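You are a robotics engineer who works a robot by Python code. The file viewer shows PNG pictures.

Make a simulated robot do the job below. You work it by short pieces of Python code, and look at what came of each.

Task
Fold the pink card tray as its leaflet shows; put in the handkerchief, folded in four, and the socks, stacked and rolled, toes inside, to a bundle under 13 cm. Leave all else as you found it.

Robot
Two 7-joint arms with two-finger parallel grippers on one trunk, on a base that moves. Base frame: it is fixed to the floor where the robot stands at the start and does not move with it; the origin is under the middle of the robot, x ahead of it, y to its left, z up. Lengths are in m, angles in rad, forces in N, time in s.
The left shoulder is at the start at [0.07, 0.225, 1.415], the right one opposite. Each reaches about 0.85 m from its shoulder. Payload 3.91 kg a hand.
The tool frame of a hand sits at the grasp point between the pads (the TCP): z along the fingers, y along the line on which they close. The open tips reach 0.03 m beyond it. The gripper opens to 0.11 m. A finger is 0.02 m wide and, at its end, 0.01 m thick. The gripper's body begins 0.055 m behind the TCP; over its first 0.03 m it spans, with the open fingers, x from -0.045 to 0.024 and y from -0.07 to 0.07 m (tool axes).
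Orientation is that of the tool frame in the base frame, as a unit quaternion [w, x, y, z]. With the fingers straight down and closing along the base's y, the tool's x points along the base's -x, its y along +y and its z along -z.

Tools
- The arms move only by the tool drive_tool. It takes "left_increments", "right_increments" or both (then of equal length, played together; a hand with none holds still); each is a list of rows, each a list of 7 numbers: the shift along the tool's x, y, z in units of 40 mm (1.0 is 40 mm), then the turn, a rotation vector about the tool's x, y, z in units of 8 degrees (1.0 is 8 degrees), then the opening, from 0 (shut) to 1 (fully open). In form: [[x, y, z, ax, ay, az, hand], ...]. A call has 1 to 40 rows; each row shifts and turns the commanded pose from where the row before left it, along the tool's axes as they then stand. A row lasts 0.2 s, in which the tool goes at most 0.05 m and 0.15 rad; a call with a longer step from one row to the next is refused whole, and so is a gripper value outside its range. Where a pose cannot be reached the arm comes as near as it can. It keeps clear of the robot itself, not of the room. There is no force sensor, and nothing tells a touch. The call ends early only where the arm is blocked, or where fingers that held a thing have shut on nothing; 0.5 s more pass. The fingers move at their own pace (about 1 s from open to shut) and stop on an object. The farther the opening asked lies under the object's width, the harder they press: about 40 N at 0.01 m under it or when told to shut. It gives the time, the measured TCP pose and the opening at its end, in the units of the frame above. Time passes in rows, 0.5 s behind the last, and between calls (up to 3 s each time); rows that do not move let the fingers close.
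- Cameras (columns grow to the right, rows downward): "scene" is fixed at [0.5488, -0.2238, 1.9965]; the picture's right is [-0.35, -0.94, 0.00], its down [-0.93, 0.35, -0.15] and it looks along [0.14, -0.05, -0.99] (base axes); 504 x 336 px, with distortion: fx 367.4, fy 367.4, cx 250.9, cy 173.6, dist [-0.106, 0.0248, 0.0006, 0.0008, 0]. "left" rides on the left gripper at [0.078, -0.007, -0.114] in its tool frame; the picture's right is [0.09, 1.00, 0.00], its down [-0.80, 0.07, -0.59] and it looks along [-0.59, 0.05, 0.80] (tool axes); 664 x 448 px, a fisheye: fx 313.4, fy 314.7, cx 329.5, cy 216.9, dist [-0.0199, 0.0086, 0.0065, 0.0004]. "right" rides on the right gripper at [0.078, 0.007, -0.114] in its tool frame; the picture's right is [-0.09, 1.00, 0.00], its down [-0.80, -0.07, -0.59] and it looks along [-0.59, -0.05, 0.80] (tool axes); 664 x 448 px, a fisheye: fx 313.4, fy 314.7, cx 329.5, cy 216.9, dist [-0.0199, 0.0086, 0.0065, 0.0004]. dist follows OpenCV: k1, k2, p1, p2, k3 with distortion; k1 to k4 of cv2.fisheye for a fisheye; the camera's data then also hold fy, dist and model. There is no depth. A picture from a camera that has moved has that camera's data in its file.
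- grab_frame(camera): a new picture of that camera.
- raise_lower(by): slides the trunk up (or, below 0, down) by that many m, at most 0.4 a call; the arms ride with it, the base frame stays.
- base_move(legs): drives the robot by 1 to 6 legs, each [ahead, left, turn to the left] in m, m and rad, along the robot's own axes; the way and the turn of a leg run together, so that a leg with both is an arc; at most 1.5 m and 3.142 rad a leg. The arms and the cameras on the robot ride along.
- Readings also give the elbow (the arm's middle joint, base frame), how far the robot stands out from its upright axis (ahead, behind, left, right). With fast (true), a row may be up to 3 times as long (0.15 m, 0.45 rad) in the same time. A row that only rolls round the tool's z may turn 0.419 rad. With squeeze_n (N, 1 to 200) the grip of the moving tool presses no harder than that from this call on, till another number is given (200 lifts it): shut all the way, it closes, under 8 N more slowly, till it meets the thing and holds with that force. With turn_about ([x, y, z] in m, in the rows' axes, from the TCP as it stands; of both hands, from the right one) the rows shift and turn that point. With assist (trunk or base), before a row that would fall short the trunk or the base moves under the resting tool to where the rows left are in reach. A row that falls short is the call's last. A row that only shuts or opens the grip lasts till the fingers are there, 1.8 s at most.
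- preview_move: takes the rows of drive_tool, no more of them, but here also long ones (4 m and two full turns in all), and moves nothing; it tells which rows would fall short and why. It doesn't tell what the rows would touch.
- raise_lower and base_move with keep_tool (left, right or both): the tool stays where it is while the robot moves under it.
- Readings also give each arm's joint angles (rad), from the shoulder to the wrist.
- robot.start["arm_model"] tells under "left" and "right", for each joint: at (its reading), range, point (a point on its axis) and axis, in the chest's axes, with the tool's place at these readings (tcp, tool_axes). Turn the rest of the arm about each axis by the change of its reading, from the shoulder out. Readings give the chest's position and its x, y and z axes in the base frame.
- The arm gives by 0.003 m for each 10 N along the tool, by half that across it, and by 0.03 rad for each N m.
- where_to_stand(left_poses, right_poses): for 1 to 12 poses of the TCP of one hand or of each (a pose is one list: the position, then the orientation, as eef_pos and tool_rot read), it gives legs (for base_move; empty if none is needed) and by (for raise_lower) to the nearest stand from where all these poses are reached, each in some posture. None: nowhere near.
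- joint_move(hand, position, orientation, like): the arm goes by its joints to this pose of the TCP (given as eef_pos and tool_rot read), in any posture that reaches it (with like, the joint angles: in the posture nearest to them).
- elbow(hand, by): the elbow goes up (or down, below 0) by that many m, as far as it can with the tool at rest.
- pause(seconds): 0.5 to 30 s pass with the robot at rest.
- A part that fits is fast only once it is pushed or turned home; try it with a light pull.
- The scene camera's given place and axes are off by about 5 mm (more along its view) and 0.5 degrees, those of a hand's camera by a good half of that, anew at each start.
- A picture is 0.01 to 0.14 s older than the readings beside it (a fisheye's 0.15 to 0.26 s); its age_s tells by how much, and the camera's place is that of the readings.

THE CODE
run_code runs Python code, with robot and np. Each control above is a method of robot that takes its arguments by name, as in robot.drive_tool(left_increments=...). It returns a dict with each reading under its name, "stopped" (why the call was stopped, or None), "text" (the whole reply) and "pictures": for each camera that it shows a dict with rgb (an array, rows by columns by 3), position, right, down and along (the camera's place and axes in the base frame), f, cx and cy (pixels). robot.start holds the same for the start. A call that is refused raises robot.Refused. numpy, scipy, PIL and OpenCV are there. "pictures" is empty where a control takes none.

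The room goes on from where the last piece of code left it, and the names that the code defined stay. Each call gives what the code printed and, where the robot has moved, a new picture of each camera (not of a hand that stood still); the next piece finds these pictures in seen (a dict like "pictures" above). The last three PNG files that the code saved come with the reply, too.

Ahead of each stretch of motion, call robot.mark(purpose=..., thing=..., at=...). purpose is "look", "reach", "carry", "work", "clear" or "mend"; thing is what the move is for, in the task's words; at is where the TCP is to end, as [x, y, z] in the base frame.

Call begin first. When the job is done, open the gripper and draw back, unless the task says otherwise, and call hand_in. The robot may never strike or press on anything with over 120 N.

Request:
begin()

```text
The code runs in /workdir/runs/start0.
t: 0.0
left_eef_pos: [0.433, 0.0955, 0.93]
left_tool_rot: [-0.001, 0.0, 1.0, 0.001]
left_opening: 0.11
left_joint angles: [0.012, 0.01, -0.391, 1.634, 0.185, -1.642, 0.206]
left_elbow: [0.092, 0.22, 1.116]
right_eef_pos: [0.4682, -0.3424, 0.9241]
right_tool_rot: [0.0, 0.0, 1.0, 0.0]
right_opening: 0.11
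right_joint angles: [0.105, 0.028, 0.319, 1.51, -0.155, -1.614, -0.166]
right_elbow: [0.12, -0.239, 1.119]
trunk travel left (down, up): [-0.91, 0.03]
robot x, y, heading: [-0.0038, 0.0013, -0.002]
stands out: [0.51, 0.26, 0.28, 0.41]
chest position: [0.0043, -0.0011, 1.4153]
chest axes: [[1.0, 0.0, -0.003], [0.0, 1.0, 0.0007], [0.003, -0.0007, 1.0]]
at 0 s; pictures: scene, right, left
```

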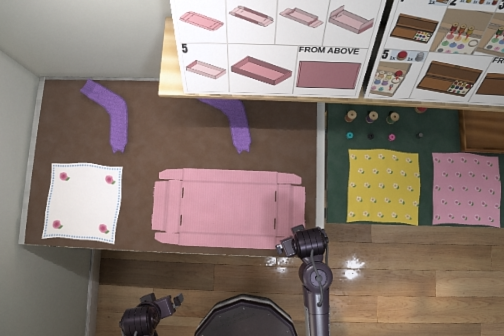

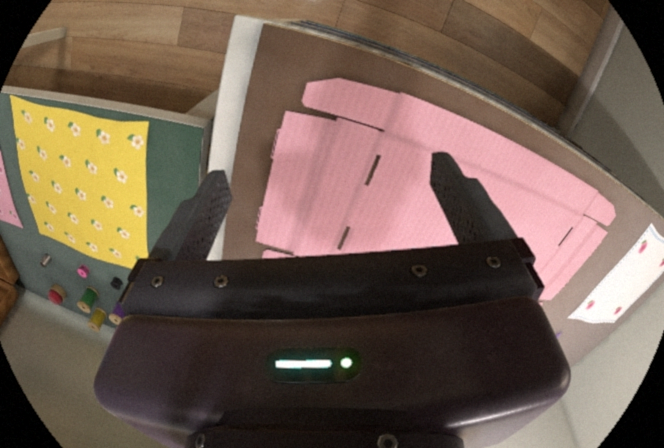

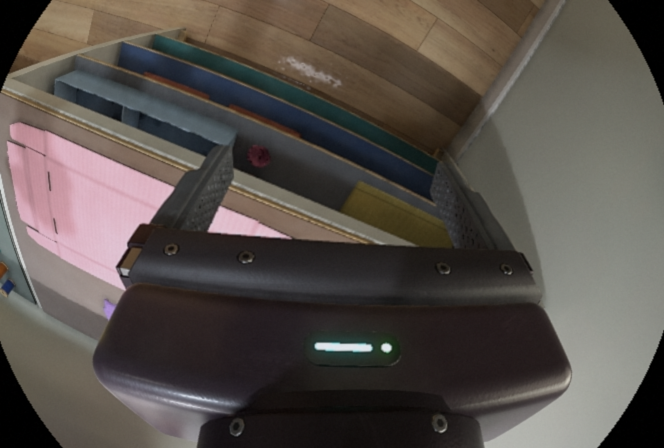

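```python
import numpy as np, cv2
from PIL import Image
s=robot.start
print(s.keys())
for k,v in s.items():
    if k not in('pictures','text'): print(k,v)
for c,p in s['pictures'].items():
    print(c,{k:v for k,v in p.items() if k!='rgb'})
def up(rgb,name,box=None,k=3):
    if box: rgb=rgb[box[1]:box[3],box[0]:box[2]]
    Image.fromarray(cv2.resize(rgb,None,fx=k,fy=k,interpolation=cv2.INTER_CUBIC)).save(name)
sc=s['pictures']['scene']['rgb']
up(sc,'a.png',k=3)
up(sc,'b.png',(160,0,400,110),6)
up(sc,'c.png',(140,150,330,260),7)
```

```text
dict_keys(['stopped', 'text', 't', 'left_eef_pos', 'left_tool_rot', 'left_opening', 'left_joint angles', 'left_elbow', 'right_eef_pos', 'right_tool_rot', 'right_opening', 'right_joint angles', 'right_elbow', 'trunk travel left (down, up)', 'robot x, y, heading', 'stands out', 'chest position', 'chest axes', 'pictures', 'arm_model'])
stopped None
t 0.0
left_eef_pos [0.433, 0.0955, 0.93]
left_tool_rot [-0.001, 0.0, 1.0, 0.001]
left_opening 0.11
left_joint angles [0.012, 0.01, -0.391, 1.634, 0.185, -1.642, 0.206]
left_elbow [0.092, 0.22, 1.116]
right_eef_pos [0.4682, -0.3424, 0.9241]
right_tool_rot [0.0, 0.0, 1.0, 0.0]
right_opening 0.11
right_joint angles [0.105, 0.028, 0.319, 1.51, -0.155, -1.614, -0.166]
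right_elbow [0.12, -0.239, 1.119]
trunk travel left (down, up) [-0.91, 0.03]
robot x, y, heading [-0.0038, 0.0013, -0.002]
stands out [0.51, 0.26, 0.28, 0.41]
chest position [0.0043, -0.0011, 1.4153]
chest axes [[1.0, 0.0, -0.003], [0.0, 1.0, 0.0007], [0.003, -0.0007, 1.0]]
arm_model {'left': {'at': [0.01292, 0.00977, -0.39095, 1.6338, 0.18588, -1.64148, 0.2056], 'range': [[-1.15192, 2.96706], [-0.40143, 2.56563], [-2.56563, 2.56563], [0.03491, 2.51327], [-1.46608, 1.46608], [-2.00713, 2.00713], [-3.00197, 3.00197]], 'point': [[0.0657, 0.1561, 0.0003], [0.0657, 0.2261, 0.0002], [0.0671, 0.2269, -0.0898], [0.089, 0.2211, -0.2995], [0.3531, 0.1123, -0.2983], [0.4264, 0.097, -0.2926], [0.4266, 0.097, -0.3476]], 'axis': [[0.0, -1.0, 0.0007], [0.9999, 0.0, 0.016], [-0.016, -0.009, 0.9998], [-0.3808, -0.9245, -0.0144], [-0.0742, 0.015, 0.9971], [-0.204, -0.979, -0.0004], [-0.005, 0.0006, 1.0]], 'slides': [False, False, False, False, False, False, False], 'tcp': [0.4273, 0.0969, -0.4826], 'tool_axes': [[-1.0, -0.0001, -0.005], [-0.0001, 1.0, -0.0006], [0.005, -0.0006, -1.0]]}, 'right': {'at': [0.10385, 0.02705, 0.31922, 1.50971, -0.15499, -1.61495, -0.16563], 'range': [[-1.15192, 2.96706], [-0.40143, 2.56563], [-2.56563, 2.56563], [0.03491, 2.51327], [-1.46608, 1.46608], [-2.00713, 2.00713], [-3.00197, 3.00197]], 'point': [[0.0657, -0.1539, 0.0005], [0.0657, -0.2239, 0.0006], [0.0753, -0.2264, -0.0889], [0.1166, -0.2386, -0.2954], [0.3877, -0.3284, -0.3014], [0.4616, -0.3408, -0.2976], [0.4619, -0.3408, -0.3526]], 'axis': [[0.0, -1.0, 0.0007], [-0.9943, -0.0001, -0.1067], [0.1067, -0.0278, -0.9939], [-0.3148, -0.9491, -0.0072], [0.0489, -0.0086, -0.9988], [-0.1647, -0.9863, 0.0005], [0.0054, -0.0014, -1.0]], 'slides': [False, False, False, False, False, False, False], 'tcp': [0.4626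, -0.341, -0.4876], 'tool_axes': [[-1.0, -0.0001, -0.0054], [-0.0001, 1.0, -0.0014], [0.0054, -0.0014, -1.0]]}}
scene {'position': array([ 0.5488, -0.2238,  1.9965]), 'right': array([-0.3517, -0.9361,  0.    ]), 'down': array([-0.9255,  0.3477, -0.1505]), 'along': array([ 0.1409, -0.0529, -0.9886]), 'f': 367.4, 'cx': 250.9, 'cy': 173.6, 'fy': 367.4, 'dist': array([-0.106 ,  0.0248,  0.0006,  0.0008,  0.    ]), 'model': 'radial', 'age_s': 0.071}
right {'position': array([ 0.3899, -0.336 ,  1.0384]), 'right': array([ 0.0891,  0.996 , -0.0017]), 'down': array([ 0.8019, -0.0706,  0.5933]), 'along': array([ 0.5908, -0.0542, -0.805 ]), 'f': 313.4, 'cx': 329.5, 'cy': 216.9, 'fy': 314.7, 'dist': array([-0.0199,  0.0086,  0.0065,  0.0004]), 'model': 'fisheye', 'age_s': 0.208}
left {'position': array([0.3547, 0.0879, 1.044 ]), 'right': array([-8.700e-02,  9.962e-01, -7.000e-04]), 'down': array([0.8023, 0.0705, 0.5927]), 'along': array([ 0.5905,  0.051 , -0.8054]), 'f': 313.4, 'cx': 329.5, 'cy': 216.9, 'fy': 314.7, 'dist': array([-0.0199,  0.0086,  0.0065,  0.0004]), 'model': 'fisheye', 'age_s': 0.161}
at 0 s; pictures: a.png, b.png, c.png
```

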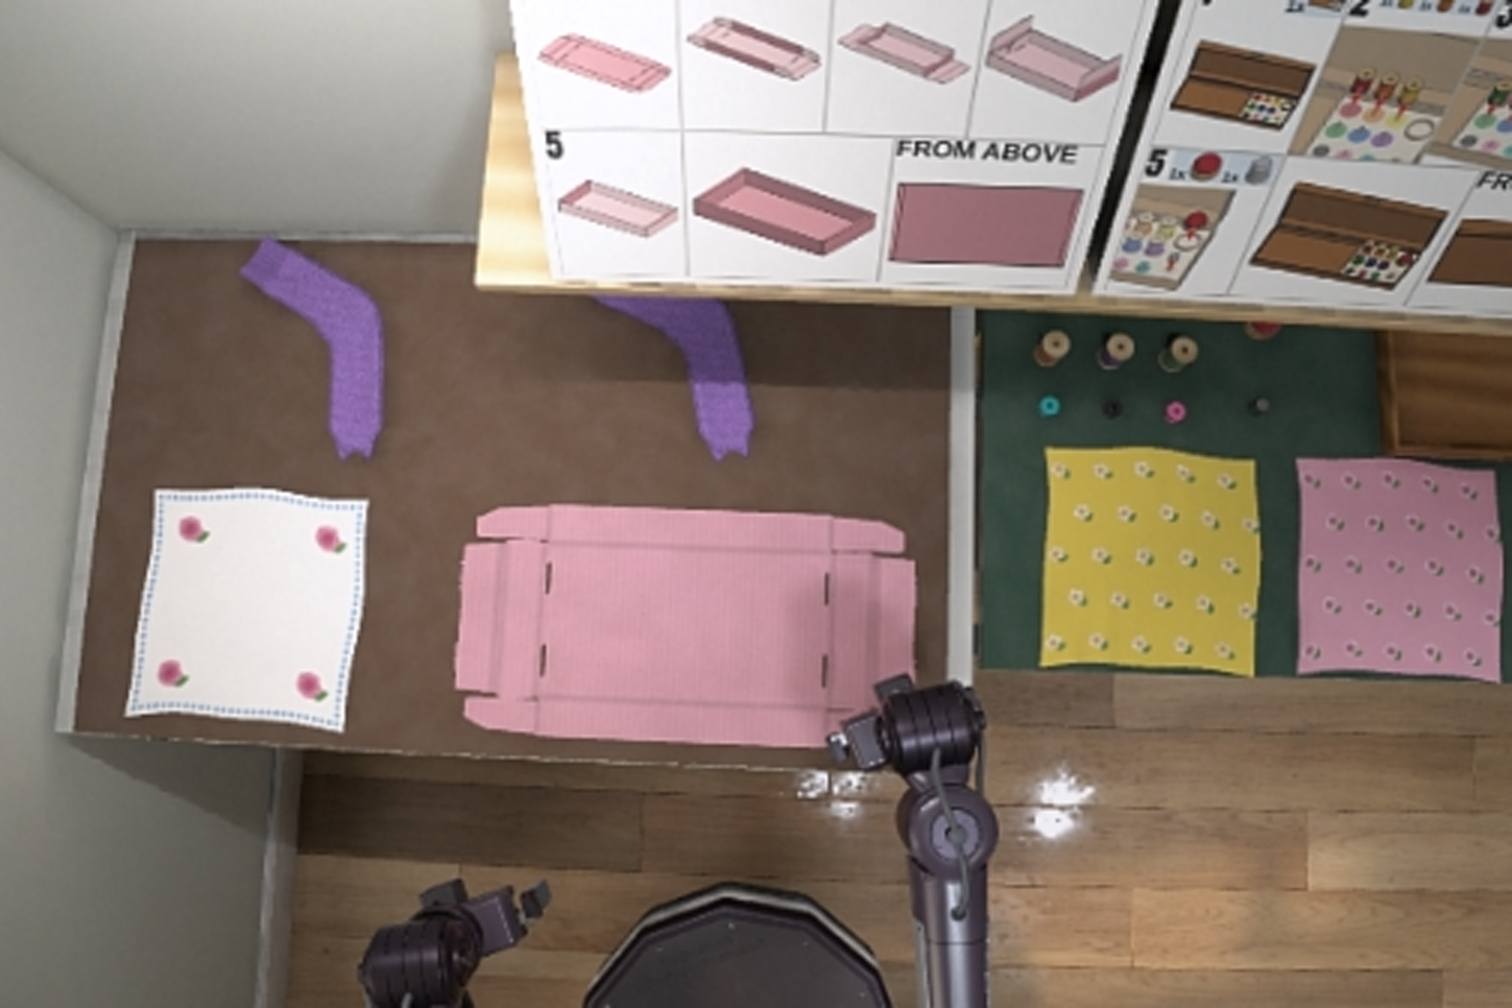

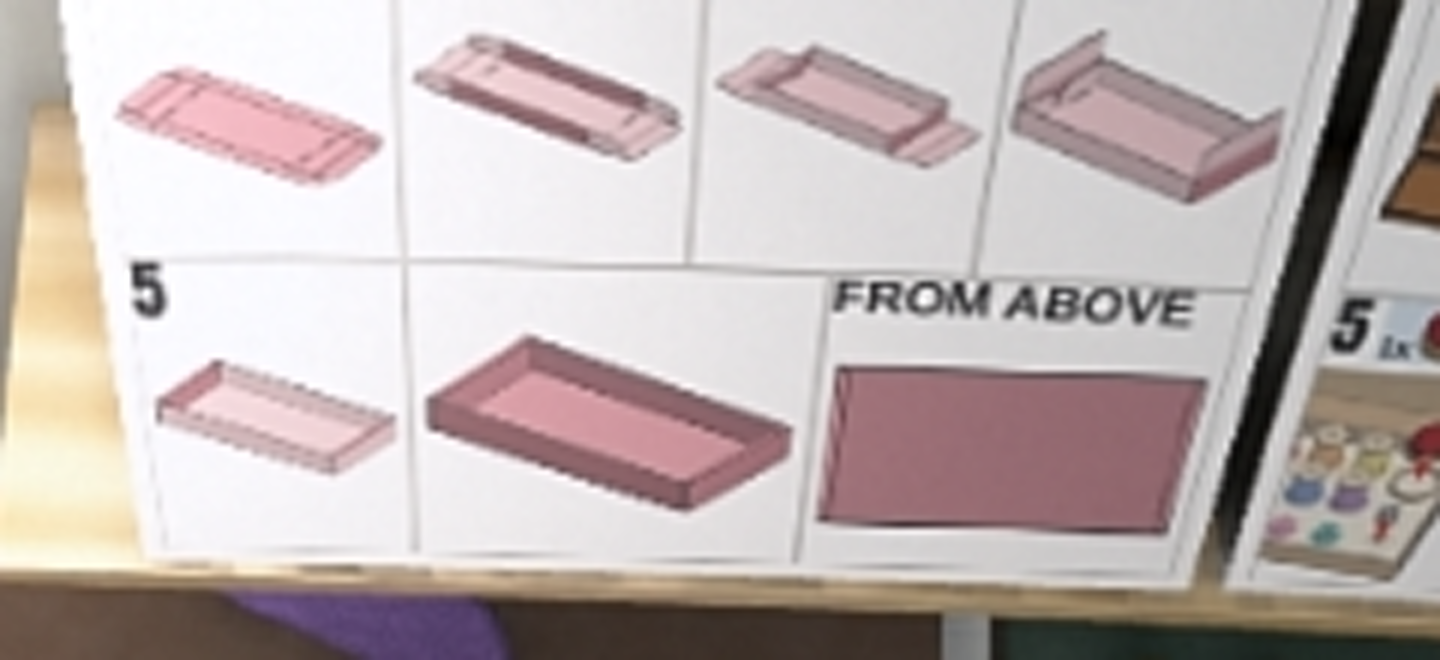

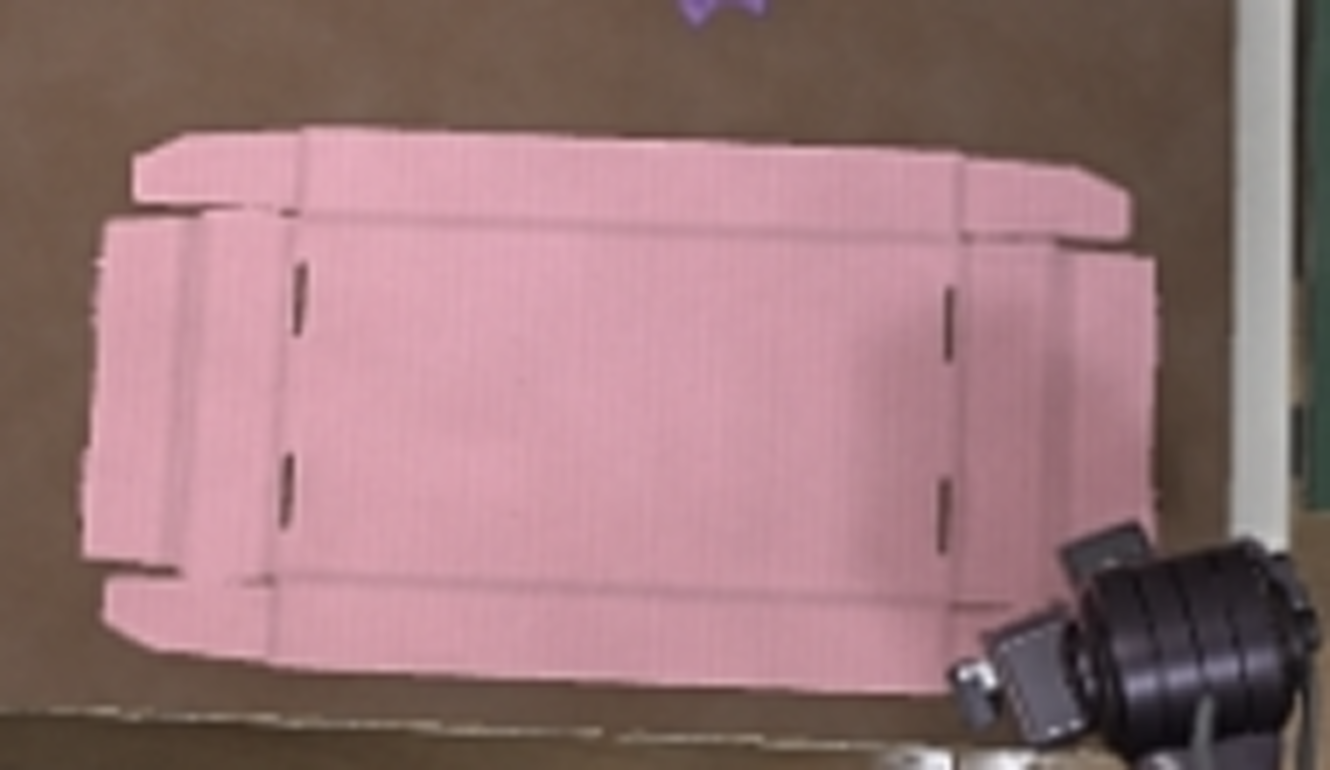

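```python
from scipy.spatial.transform import Rotation as Rot
def ray(p,u,v):
    K=np.array([[p['f'],0,p['cx']],[0,p.get('fy',p['f']),p['cy']],[0,0,1.]])
    pt=np.array([[[u,v]]],float)
    if p['model']=='fisheye': n=cv2.fisheye.undistortPoints(pt,K,np.array(p['dist'],float))[0,0]
    else: n=cv2.undistortPoints(pt,K,np.array(p['dist'],float))[0,0]
    d=n[0]*p['right']+n[1]*p['down']+p['along']
    return np.array(p['position'],float),d/np.linalg.norm(d)
def onz(p,u,v,z):
    o,d=ray(p,u,v); return o+d*(z-o[2])/d[2]
def proj(p,X):
    X=np.atleast_2d(np.array(X,float))-p['position']
    c=np.stack([X@p['right'],X@p['down'],X@p['along']],1)
    fx,fy=p['f'],p.get('fy',p['f']);k=p['dist']
    if p['model']=='fisheye':
        r=np.hypot(c[:,0],c[:,1])+1e-12; th=np.arctan2(r,c[:,2])
        td=th*(1+k[0]*th**2+k[1]*th**4+k[2]*th**6+k[3]*th**8)
        return np.stack([fx*td*c[:,0]/r+p['cx'],fy*td*c[:,1]/r+p['cy']],1)
    x=c[:,0]/c[:,2];y=c[:,1]/c[:,2];r2=x*x+y*y
    g=1+k[0]*r2+k[1]*r2*r2+k[4]*r2**3
    xd=x*g+2*k[2]*x*y+k[3]*(r2+2*x*x); yd=y*g+k[2]*(r2+2*y*y)+2*k[3]*x*y
    return np.stack([fx*xd+p['cx'],fy*yd+p['cy']],1)
def tri(*obs):
    A=np.zeros((3,3));b=np.zeros(3);rs=[]
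    for p,u,v in obs:
        o,d=ray(p,u,v);M=np.eye(3)-np.outer(d,d);A+=M;b+=M@o;rs.append((o,M))
    X=np.linalg.solve(A,b);return X,[float(np.linalg.norm(M@(X-o))) for o,M in rs]
P0=s['pictures']
up(P0['right']['rgb'],'a.png',(220,30,664,330),3)
up(P0['left']['rgb'],'b.png',(0,0,400,330),3)
up(P0['right']['rgb'],'c.png',(230,60,430,270),6)
```

```text
at 0 s; pictures: a.png, b.png, c.png
```

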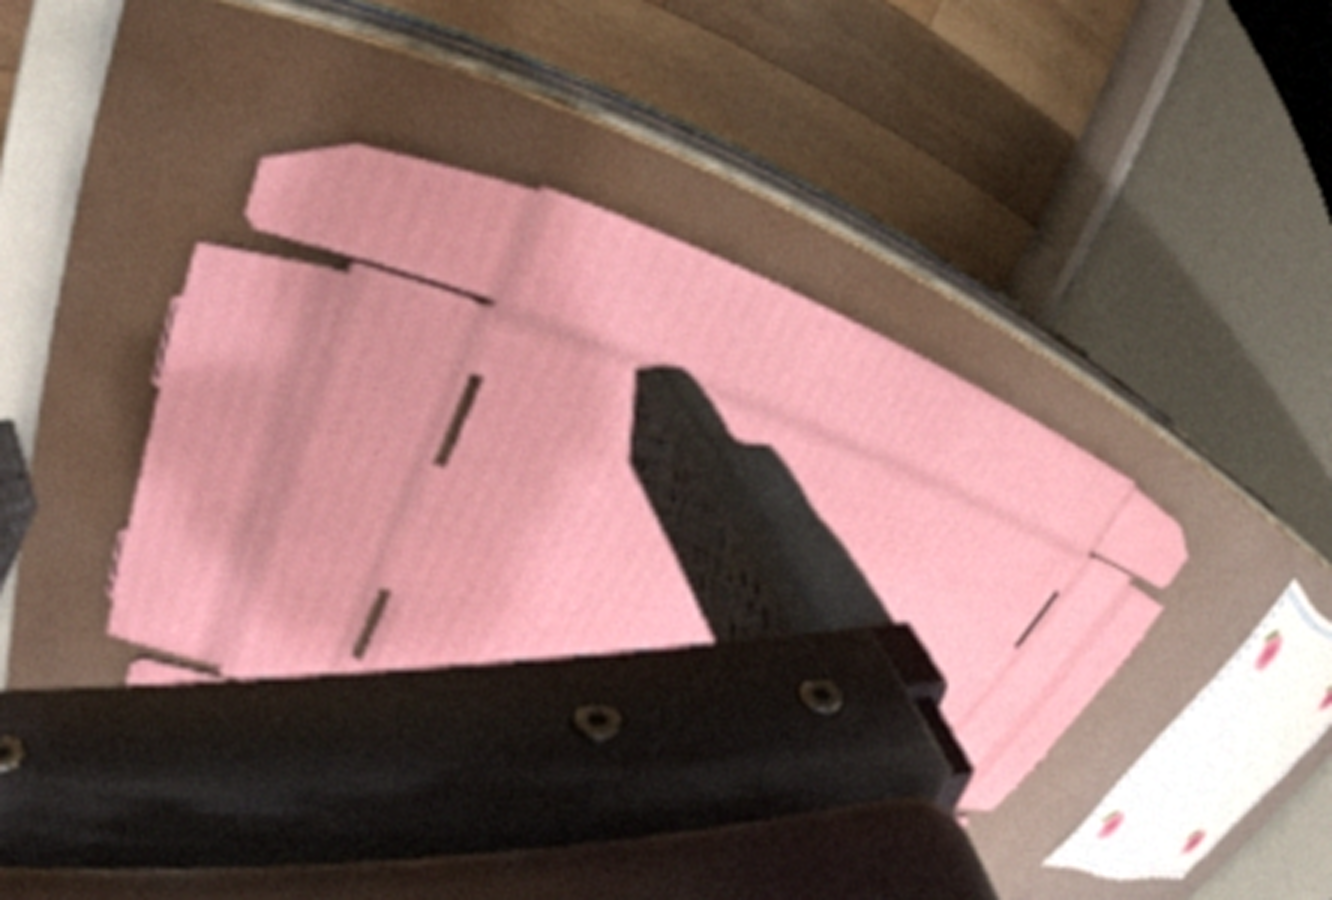

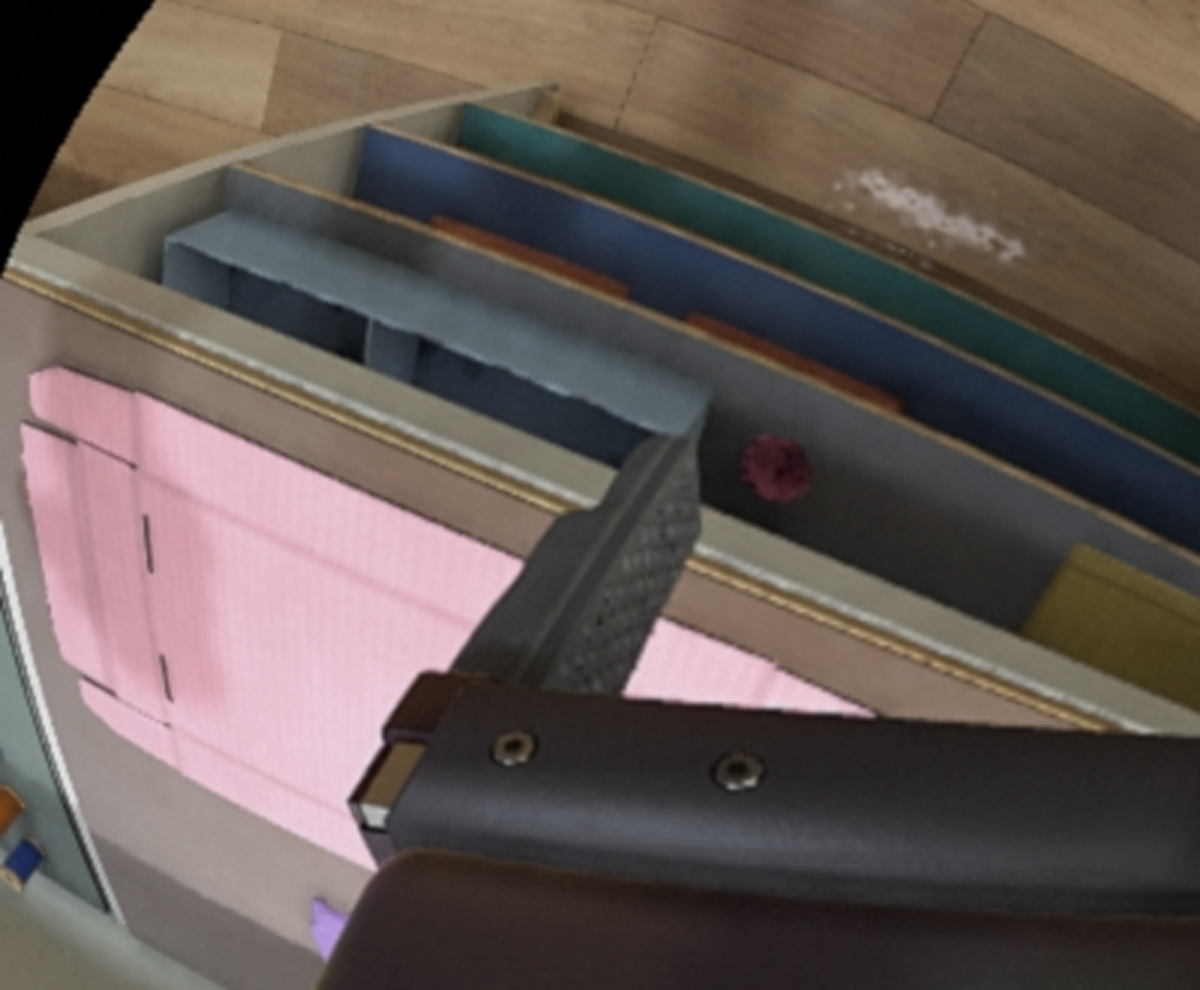

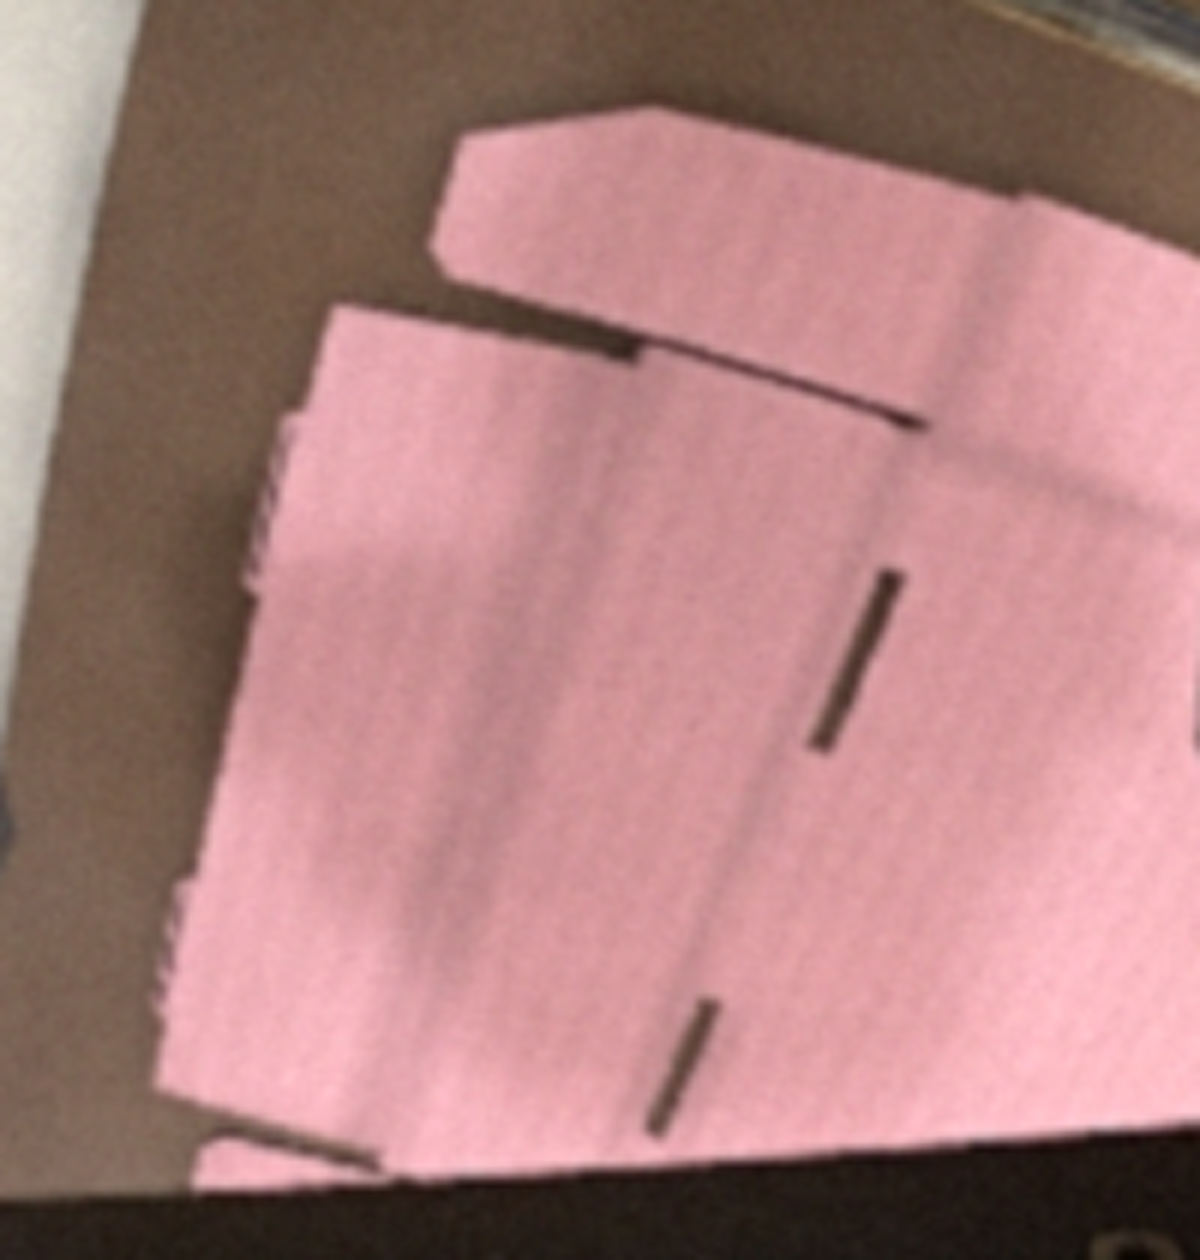

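```python
def uc(x,y,x0,y0,k): return (x0+(x+.5)/k-.5,y0+(y+.5)/k-.5)
S,R_,L_=P0['scene'],P0['right'],P0['left']
sp=[(941,553),(945,478),(948,360),(950,287)]
rp=[(893,572),(820,750),(711,1000),(655,1135)]
lp=[(146,514),(151,572),(163,655),(170,701)]
for a,b,c in zip(sp,rp,lp):
    A=(S,*uc(*a,140,150,7));B=(R_,*uc(*b,230,60,6));C=(L_,*uc(*c,0,0,3))
    print(np.round(tri(A,B,C)[0],4),np.round(tri(A,B,C)[1],4),np.round(tri(B,C)[0],4),np.round(tri(A,C)[0],4))
for a,b in zip([(285,527),(289,454)],[(1056,593),(1018,646)]):
    print(tri((S,*uc(*a,140,150,7)),(R_,*uc(*b,220,30,3))))
```

```text
[ 0.5236 -0.2986  0.7553] [0.0016 0.0021 0.0024] [ 0.5235 -0.2998  0.755 ] [ 0.5226 -0.2978  0.7551]
[ 0.5566 -0.3125  0.7557] [0.0008 0.0021 0.0023] [ 0.5565 -0.3131  0.7556] [ 0.5557 -0.3124  0.7545]
[ 0.6097 -0.3342  0.7554] [0.0008 0.0025 0.002 ] [ 0.6105 -0.3351  0.7547] [ 0.6088 -0.334   0.7539]
[ 0.6424 -0.3475  0.7561] [0.0006 0.0025 0.0021] [ 0.6432 -0.3481  0.7555] [ 0.6417 -0.3476  0.7542]
(array([ 0.64490009, -0.00638452,  0.75951497]), [0.0009640793717863393, 0.0009640793717861885])
(array([ 0.67672736, -0.01939823,  0.76038336]), [0.0015287080753534756, 0.001528708075353578])
at 0 s; pictures: none, as the robot has not moved
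```

```python
ZT=0.755
TH=np.radians(-22.4)
O=np.array([0.6425,-0.1765,0])
def frame(O_,th):
    global O,TH,EU,EV
    O=np.array(O_,float);TH=th
    EU=np.array([np.cos(th),np.sin(th),0]);EV=np.array([-np.sin(th),np.cos(th),0])
frame(O,TH)
def W(u,v,z): return O+u*EU+v*EV+np.array([0,0,z])
def T(X): X=np.array(X)-O; return np.array([X@EU,X@EV,X[2]])
def ortho(p,name,u0,u1,v0,v1,z=None,res=0.001,grid=0.05,ret=False):
    z=ZT if z is None else z
    us=np.arange(u1,u0,-res);vs=np.arange(v1,v0,-res)
    V,U=np.meshgrid(vs,us)
    X=O+U[...,None]*EU+V[...,None]*EV+np.array([0,0,z])
    q=proj(p,X.reshape(-1,3)).reshape(*U.shape,2).astype(np.float32)
    im=cv2.remap(p['rgb'],q[...,0],q[...,1],cv2.INTER_CUBIC)
    if ret: return im,us,vs
    if grid:
        ov=im.copy()
        for u in np.arange(np.ceil(u0/grid)*grid,u1,grid):
            y=int(round((u1-u)/res));cv2.line(ov,(0,y),(im.shape[1],y),(0,255,255),1)
        for v in np.arange(np.ceil(v0/grid)*grid,v1,grid):
            x=int(round((v1-v)/res));cv2.line(ov,(x,0),(x,im.shape[0]),(0,255,255),1)
        im=cv2.addWeighted(im,0.75,ov,0.25,0)
        for u in np.arange(np.ceil(u0/grid)*grid,u1,grid):
            y=int(round((u1-u)/res));cv2.putText(im,'%.2f'%u,(2,y-2),0,0.45,(255,255,0),1)
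        for v in np.arange(np.ceil(v0/grid)*grid,v1,grid):
            x=int(round((v1-v)/res));cv2.putText(im,'%.2f'%v,(x+2,12),0,0.4,(255,255,0),1)
    Image.fromarray(im).save(name)
ortho(S,'a.png',-0.3,0.6,-0.45,0.85,res=0.001)
ortho(R_,'b.png',-0.2,0.2,-0.35,0.35,res=0.0005)
ortho(S,'c.png',-0.2,0.2,-0.35,0.35,res=0.0005)
for X in ([0,0,0],[0.433,0.0955,.93],[0.4682,-0.3424,.92]): print(T(X))
```

```text
[-0.66127975 -0.08165534  0.        ]
[-0.29734354  0.17164228  0.93      ]
[-0.0979288  -0.21980275  0.92      ]
at 0 s; pictures: a.png, b.png, c.png
```

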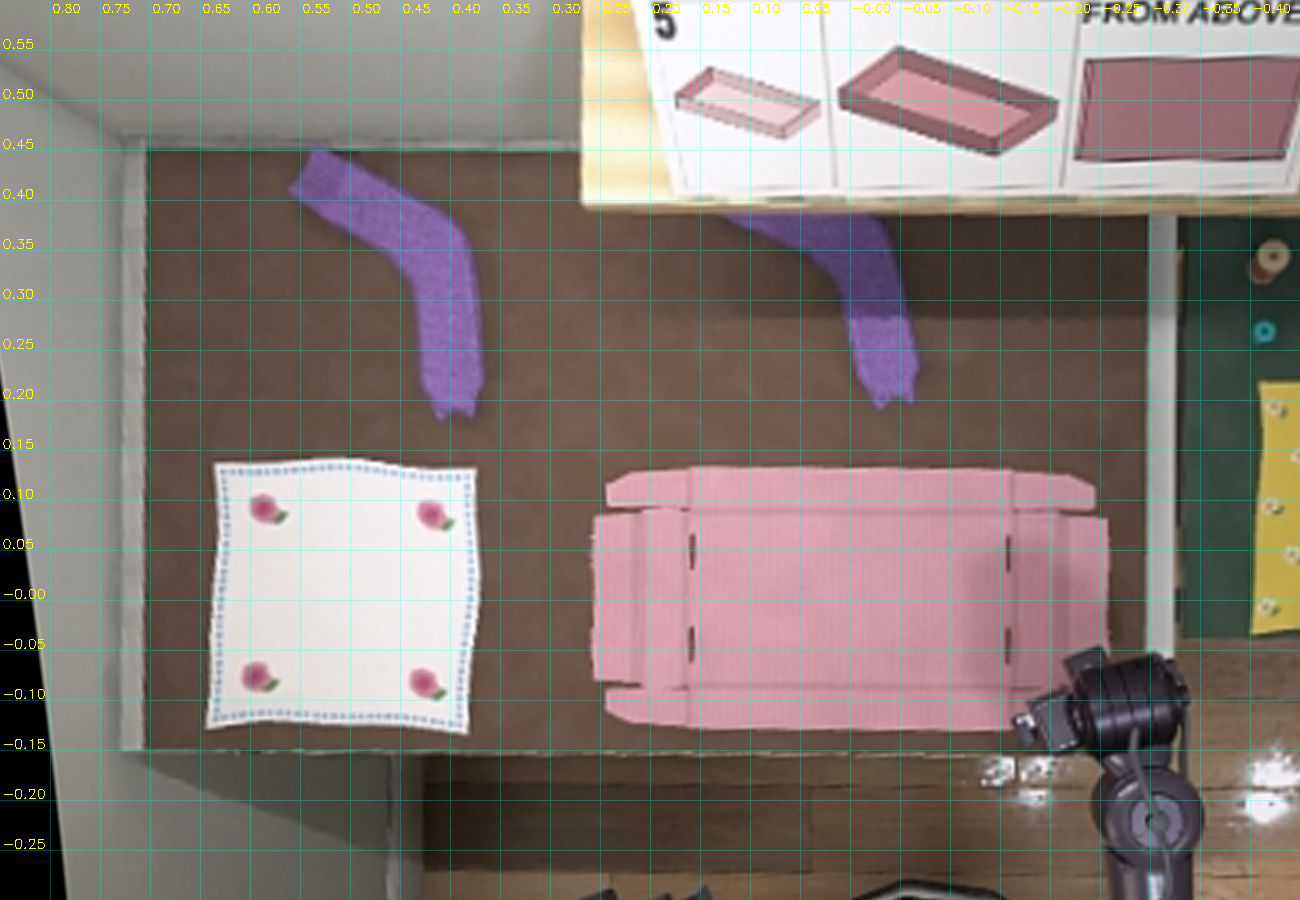

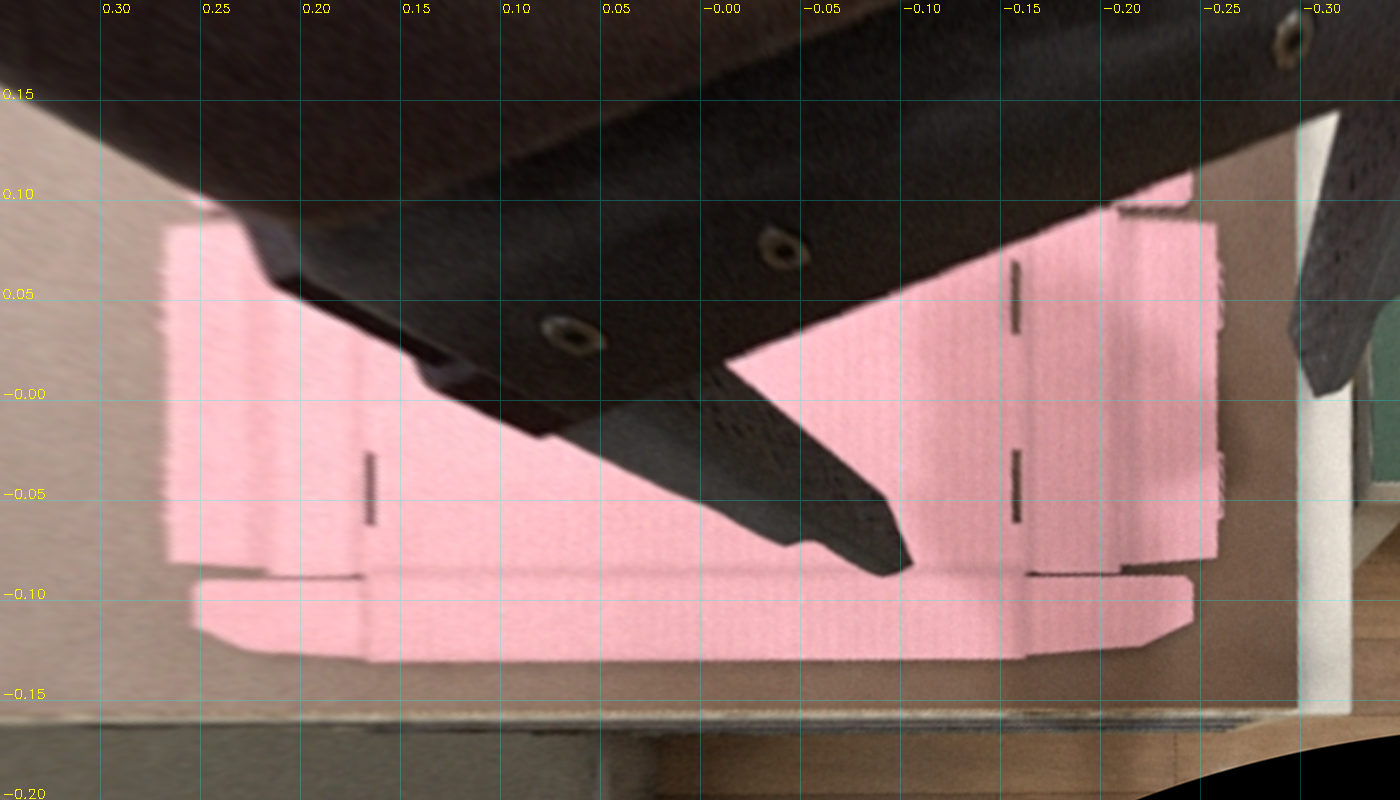

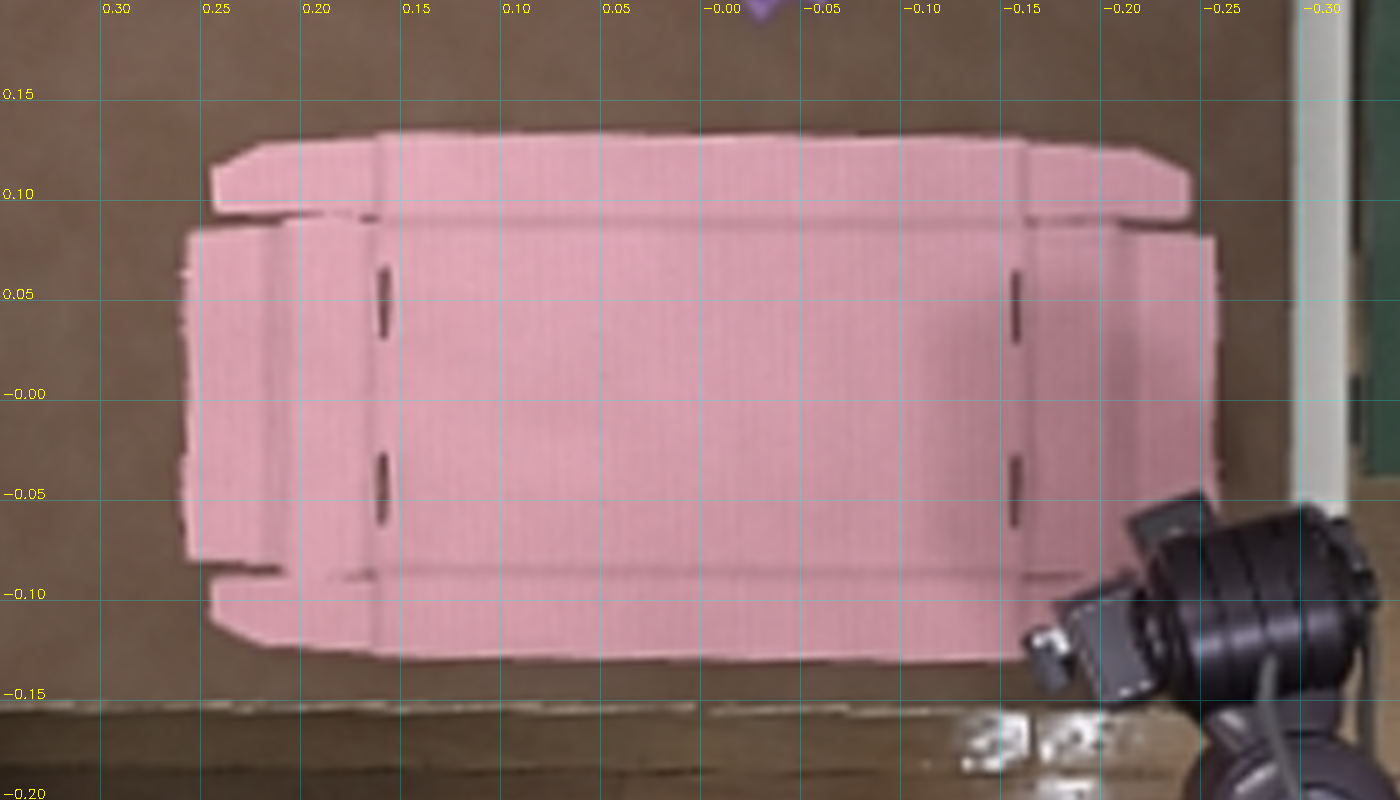

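```python
def avg(cam,n=6):
    ps=[robot.grab_frame(camera=cam)['pictures'][cam] for i in range(n)]
    p=dict(ps[-1]);p['rgb']=np.mean([q['rgb'].astype(float) for q in ps],0).astype(np.uint8);return p
La=avg('left');Ra=avg('right');Sa=avg('scene')
ortho(La,'a.png',-0.2,0.2,-0.35,0.35,res=0.0005)
up(La['rgb'],'b.png',(0,100,160,300),6)
up(La['rgb'],'c.png',(190,180,330,260),9)
```

```text
at 0 s; pictures: a.png, b.png, c.png
```

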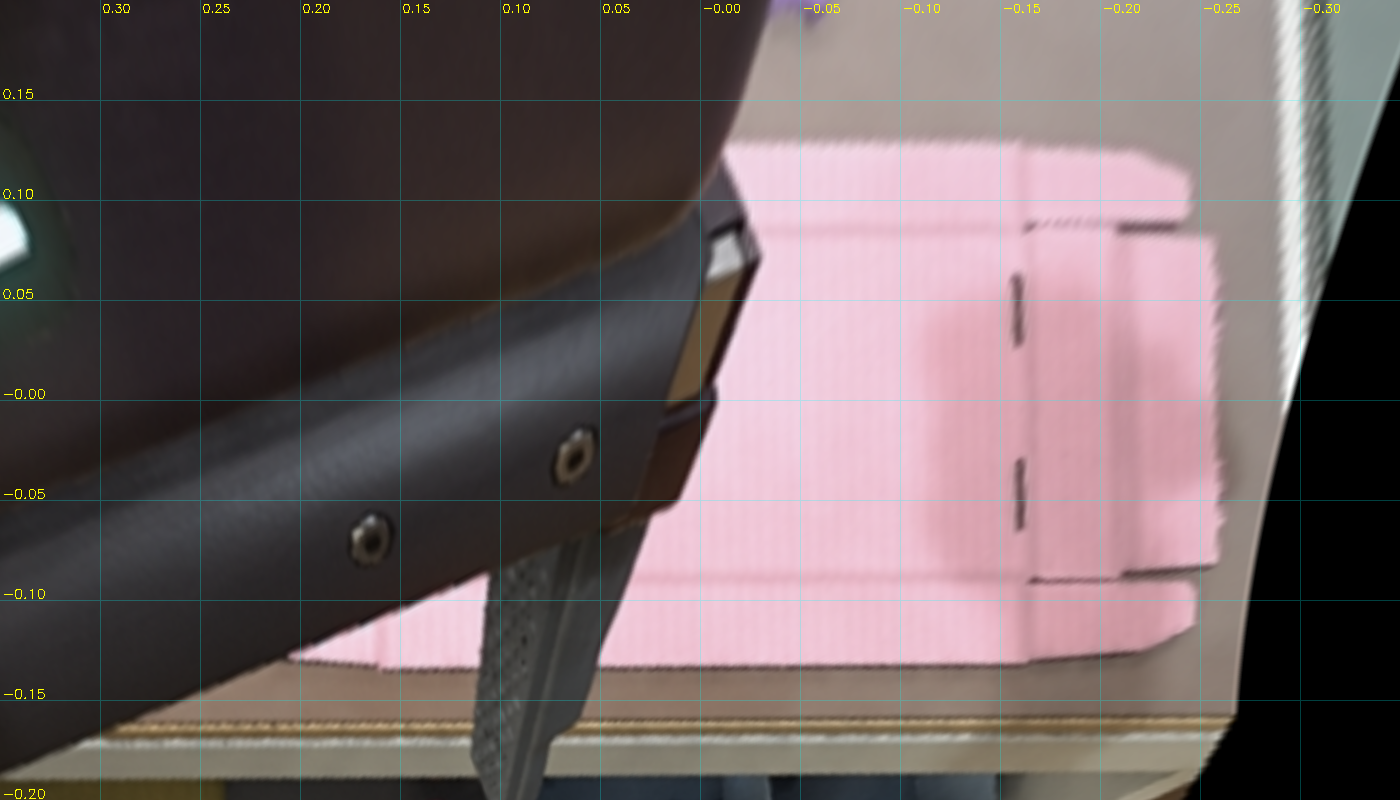

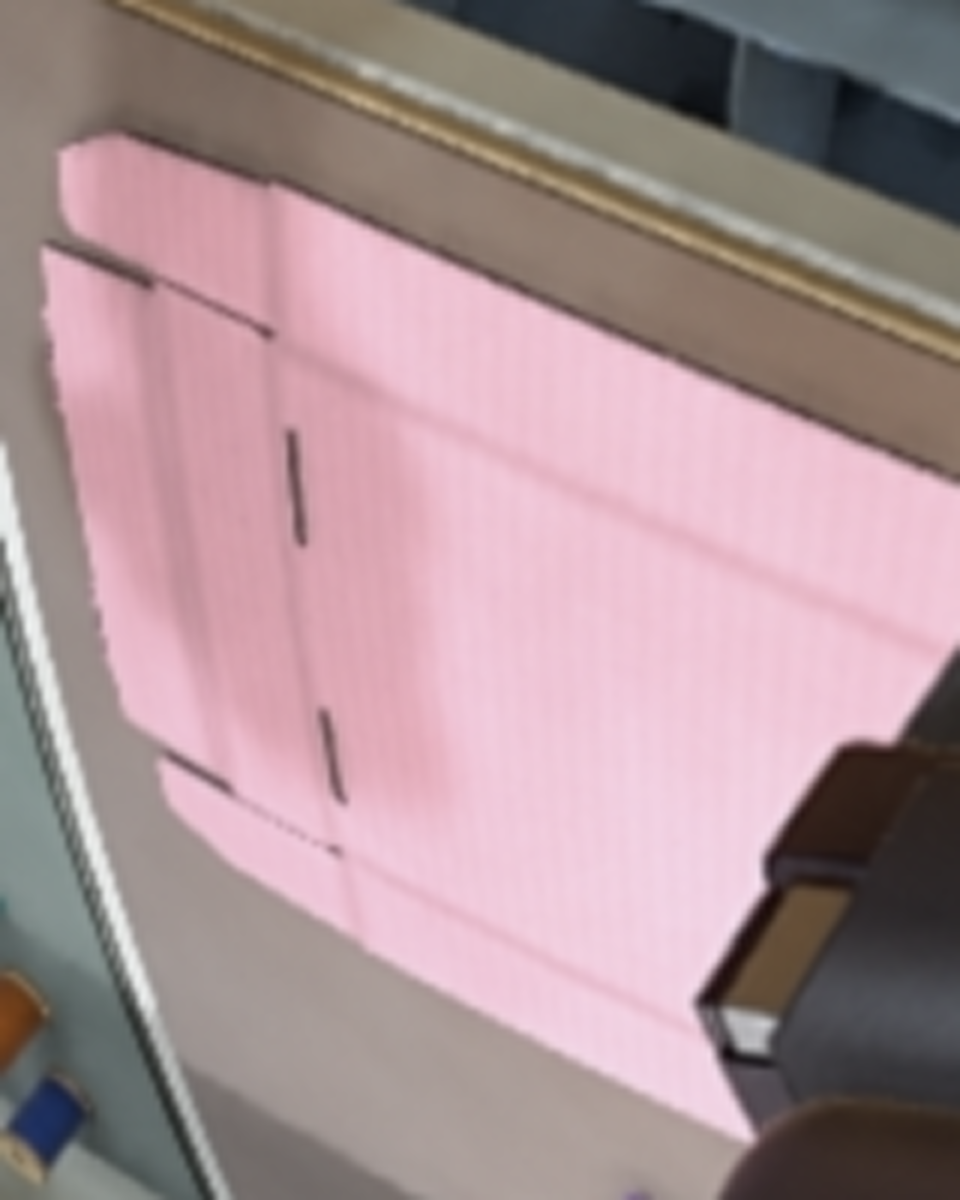

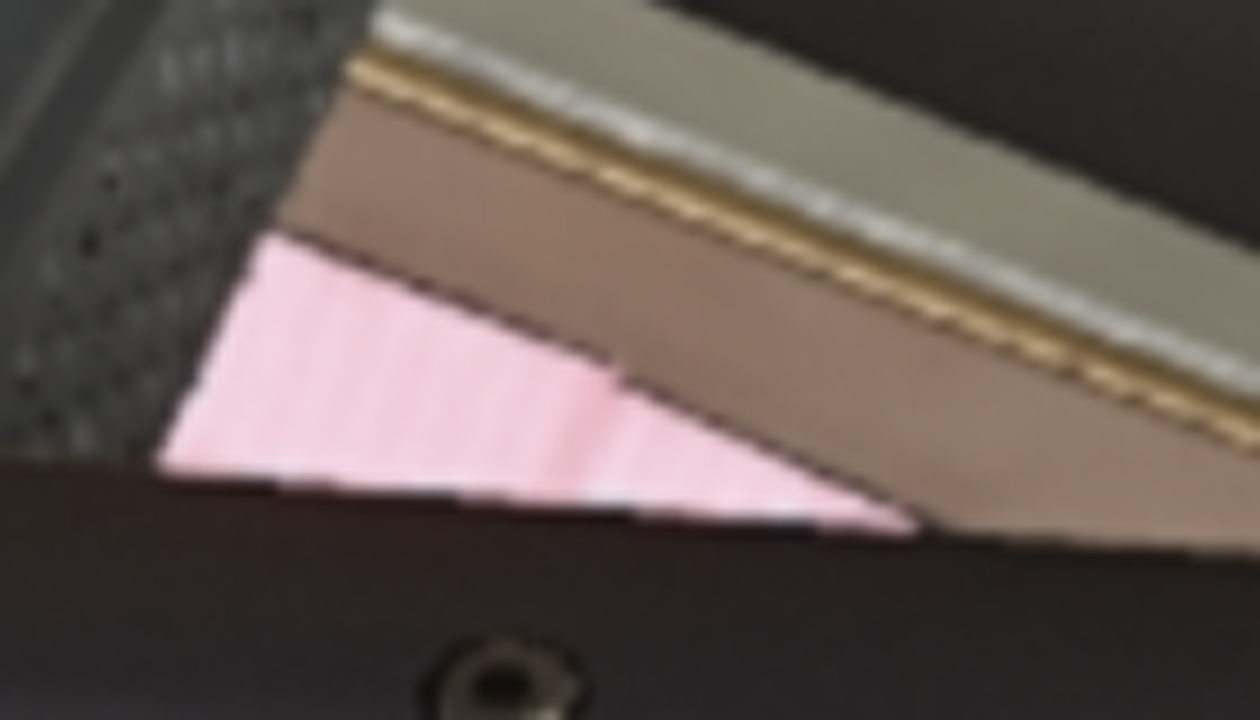

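```python
from scipy.spatial.transform import Slerp
def q2R(q): return Rot.from_quat([q[1],q[2],q[3],q[0]])
def R2q(R): q=R.as_quat(); return [float(q[3]),float(q[0]),float(q[1]),float(q[2])]
def ori(yaw=0,tu=0,tv=0):
    # fingers down; yaw 0: camera toward robot, jaws along v. tu: hand leans toward +u, tv: hand leans toward +v (deg)
    R0=Rot.from_matrix(np.stack([-EU,EV,[0,0,-1.]],1))
    return Rot.from_rotvec(EV*np.radians(tu))*Rot.from_rotvec(-EU*np.radians(tv))*Rot.from_rotvec([0,0,np.radians(yaw)])*R0
print(ori(90).as_matrix().T@np.stack([EU,EV,[0,0,1]],1))
print(ori(0,20,0).as_matrix().T@np.stack([EU,EV,[0,0,1]],1))
print(ori(0,0,20).as_matrix().T@np.stack([EU,EV,[0,0,1]],1))
def pose(u,v,z,R): return [float(x) for x in W(u,v,z)]+R2q(R)
print(robot.where_to_stand(left_poses=[pose(0,0.03,0.785,ori(-90,0,35)),pose(0,0.23,0.785,ori(0)),pose(0.11,0.2,0.8,ori(0))],right_poses=[pose(-0.1,-0.03,0.785,ori(90)),pose(0.11,-0.03,0.785,ori(90)),pose(0,-0.23,0.785,ori(0))])['text'])
r=robot.preview_move(right_increments=[[1,0,0,0,0,1,1],[1,0,0,0,0,1,1]]);print(r)
for z in (0.2,0.25,0.3,0.35): print(z,T(onz(S,243,294,z)))
```

```text
[[-5.90954787e-17 -1.00000000e+00  0.00000000e+00]
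 [-1.00000000e+00  5.67535914e-17  0.00000000e+00]
 [ 0.00000000e+00  0.00000000e+00 -1.00000000e+00]]
[[-9.39692621e-01 -3.06938317e-18  3.42020143e-01]
 [-6.51306645e-17  1.00000000e+00  0.00000000e+00]
 [-3.42020143e-01  2.60856138e-17 -9.39692621e-01]]
[[-1.00000000e+00 -4.17031015e-17  0.00000000e+00]
 [-1.57854982e-17  9.39692621e-01 -3.42020143e-01]
 [-2.25164438e-17 -3.42020143e-01 -9.39692621e-01]]
legs: [[0.225, 0.0, 0.0], [0.0, 0.0, -0.262]]
by: -0.4
{'stopped': None, 'text': 'every row is in reach', 'every row is in reach': '', 'pictures': {}}
0.2 [-0.37590653 -0.05130325  0.2       ]
0.25 [-0.36735375 -0.05208628  0.25      ]
0.3 [-0.35880098 -0.0528693   0.3       ]
0.35 [-0.3502482  -0.05365233  0.35      ]
at 0 s; pictures: scene
```

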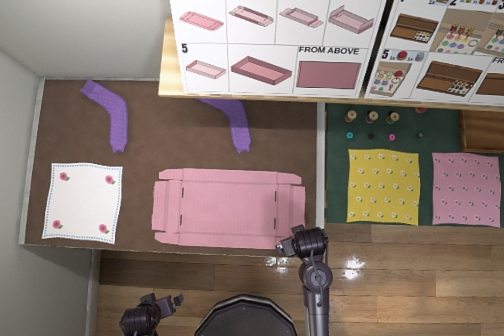

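```python
from scipy.optimize import least_squares
AM=s['arm_model']
def fk(h,q,all=False):
    m=AM[h];Rm=np.eye(3);t=np.zeros(3);pts=[]
    for i in range(7):
        a=np.array(m['axis'][i]);a/=np.linalg.norm(a);p=np.array(m['point'][i])
        pts.append(Rm@p+t)
        Ri=Rot.from_rotvec(a*(q[i]-m['at'][i])).as_matrix()
        t=t+Rm@(p-Ri@p);Rm=Rm@Ri
    P=Rm@np.array(m['tcp'])+t;A=Rm@np.array(m['tool_axes']).T
    return (P,A,pts) if all else (P,A)
def ik(h,Pc,Ac,q0=None):
    m=AM[h];rg=np.array(m['range']);q0=np.array(m['at'] if q0 is None else q0);mid=rg.mean(1);hw=(rg[:,1]-rg[:,0])/2
    def f(q):
        P,A=fk(h,q);return np.r_[(P-Pc)*100,Rot.from_matrix(A@Ac.T).as_rotvec()*20,0.05*(q-q0),0.08*((q-mid)/hw)**5]
    r=least_squares(f,np.clip(q0,rg[:,0]+.02,rg[:,1]-.02),bounds=(rg[:,0]+.01,rg[:,1]-.01),max_nfev=60)
    return r.x,np.linalg.norm(r.fun[:3])/100,np.linalg.norm(r.fun[3:6])/20
def chk(h,stand,u,v,z,R,q0=None):
    bu,bv,cz,hd=stand
    Rc=Rot.from_rotvec([0,0,TH+np.radians(hd)]).as_matrix();C=W(bu+0.008,bv,cz)
    q,e,a=ik(h,Rc.T@(W(u,v,z)-C),Rc.T@R.as_matrix(),q0)
    el=T(Rc@fk(h,q,True)[2][3]+C)
    return q,e,a,el
np.set_printoptions(precision=4,suppress=True,linewidth=160)
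for stand in [(-0.47,0,1.22,0),(-0.47,0,1.15,0)]:
  print(stand)
  for h,u,v,z,R in [('left',0,0.04,0.785,ori(-90,0,35)),('left',0,0.08,0.785,ori(0,0,25)),('left',0,0.23,0.785,ori(0)),('left',0.11,0.22,0.8,ori(0)),('right',-0.1,-0.03,0.785,ori(90)),('right',0.11,-0.03,0.785,ori(90)),('right',0,-0.23,0.785,ori(0)),('right',-0.1,-0.23,0.8,ori(0))]:
    q,e,a,el=chk(h,stand,u,v,z,R);print(h,u,v,np.round(q,2),round(e,4),round(a,3),np.round(el,2))
```

```text
(-0.47, 0, 1.22, 0)
left 0 0.04 [ 0.25 -0.39  0.44  1.35 -1.46 -1.46 -0.44] 0.0165 0.082 [-0.31  0.12  0.95]
left 0 0.08 [ 0.1  -0.35  0.    1.61  0.57 -1.73 -0.53] 0.0 0.0 [-0.35  0.12  0.94]
left 0 0.23 [ 0.06  0.03 -0.03  1.71  0.13 -1.77 -0.1 ] 0.0 0.0 [-0.36  0.23  0.92]
left 0.11 0.22 [ 0.44 -0.   -0.03  1.27  0.08 -1.72 -0.05] 0.0 0.0 [-0.25  0.22  0.96]
right -0.1 -0.03 [-0.1  -0.05 -0.44  1.84 -0.42 -1.79 -0.73] 0.0 0.0 [-0.41 -0.2   0.92]
right 0.11 -0.03 [ 0.61 -0.17 -0.23  0.95 -0.6  -1.59 -0.68] 0.0 0.0 [-0.21 -0.17  0.99]
right 0 -0.23 [ 0.06 -0.01  0.03  1.71 -0.03 -1.77  0.  ] 0.0 0.0 [-0.36 -0.22  0.92]
right -0.1 -0.23 [-0.27 -0.01  0.02  2.07  0.   -1.81 -0.02] 0.0 0.0 [-0.45 -0.22  0.93]
(-0.47, 0, 1.15, 0)
left 0 0.04 [ 0.15 -0.39 -0.06  1.7   0.77 -1.9  -2.19] 0.0 0.0 [-0.34  0.11  0.88]
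left 0 0.08 [ 0.13 -0.26 -0.11  1.77  0.58 -1.92 -0.4 ] 0.0 0.0 [-0.34  0.15  0.87]
left 0 0.23 [ 0.12  0.05 -0.04  1.84  0.13 -1.97 -0.08] 0.0 0.0 [-0.34  0.24  0.86]
left 0.11 0.22 [ 0.49  0.01 -0.05  1.4   0.11 -1.89 -0.07] 0.0 0.0 [-0.24  0.23  0.9 ]
right -0.1 -0.03 [-0.06 -0.07 -0.5   1.99 -0.21 -1.98 -0.88] 0.0 0.0 [-0.39 -0.19  0.85]
right 0.11 -0.03 [ 0.58 -0.24 -0.17  1.16 -0.44 -1.8  -0.86] 0.0 0.0 [-0.22 -0.15  0.92]
right 0 -0.23 [ 0.12 -0.    0.02  1.84 -0.   -1.96 -0.01] 0.0 0.0 [-0.34 -0.22  0.86]
right -0.1 -0.23 [-0.21 -0.    0.02  2.21  0.   -2.   -0.02] 0.0017 0.015 [-0.44 -0.22  0.85]
at 0 s; pictures: none, as the robot has not moved
```

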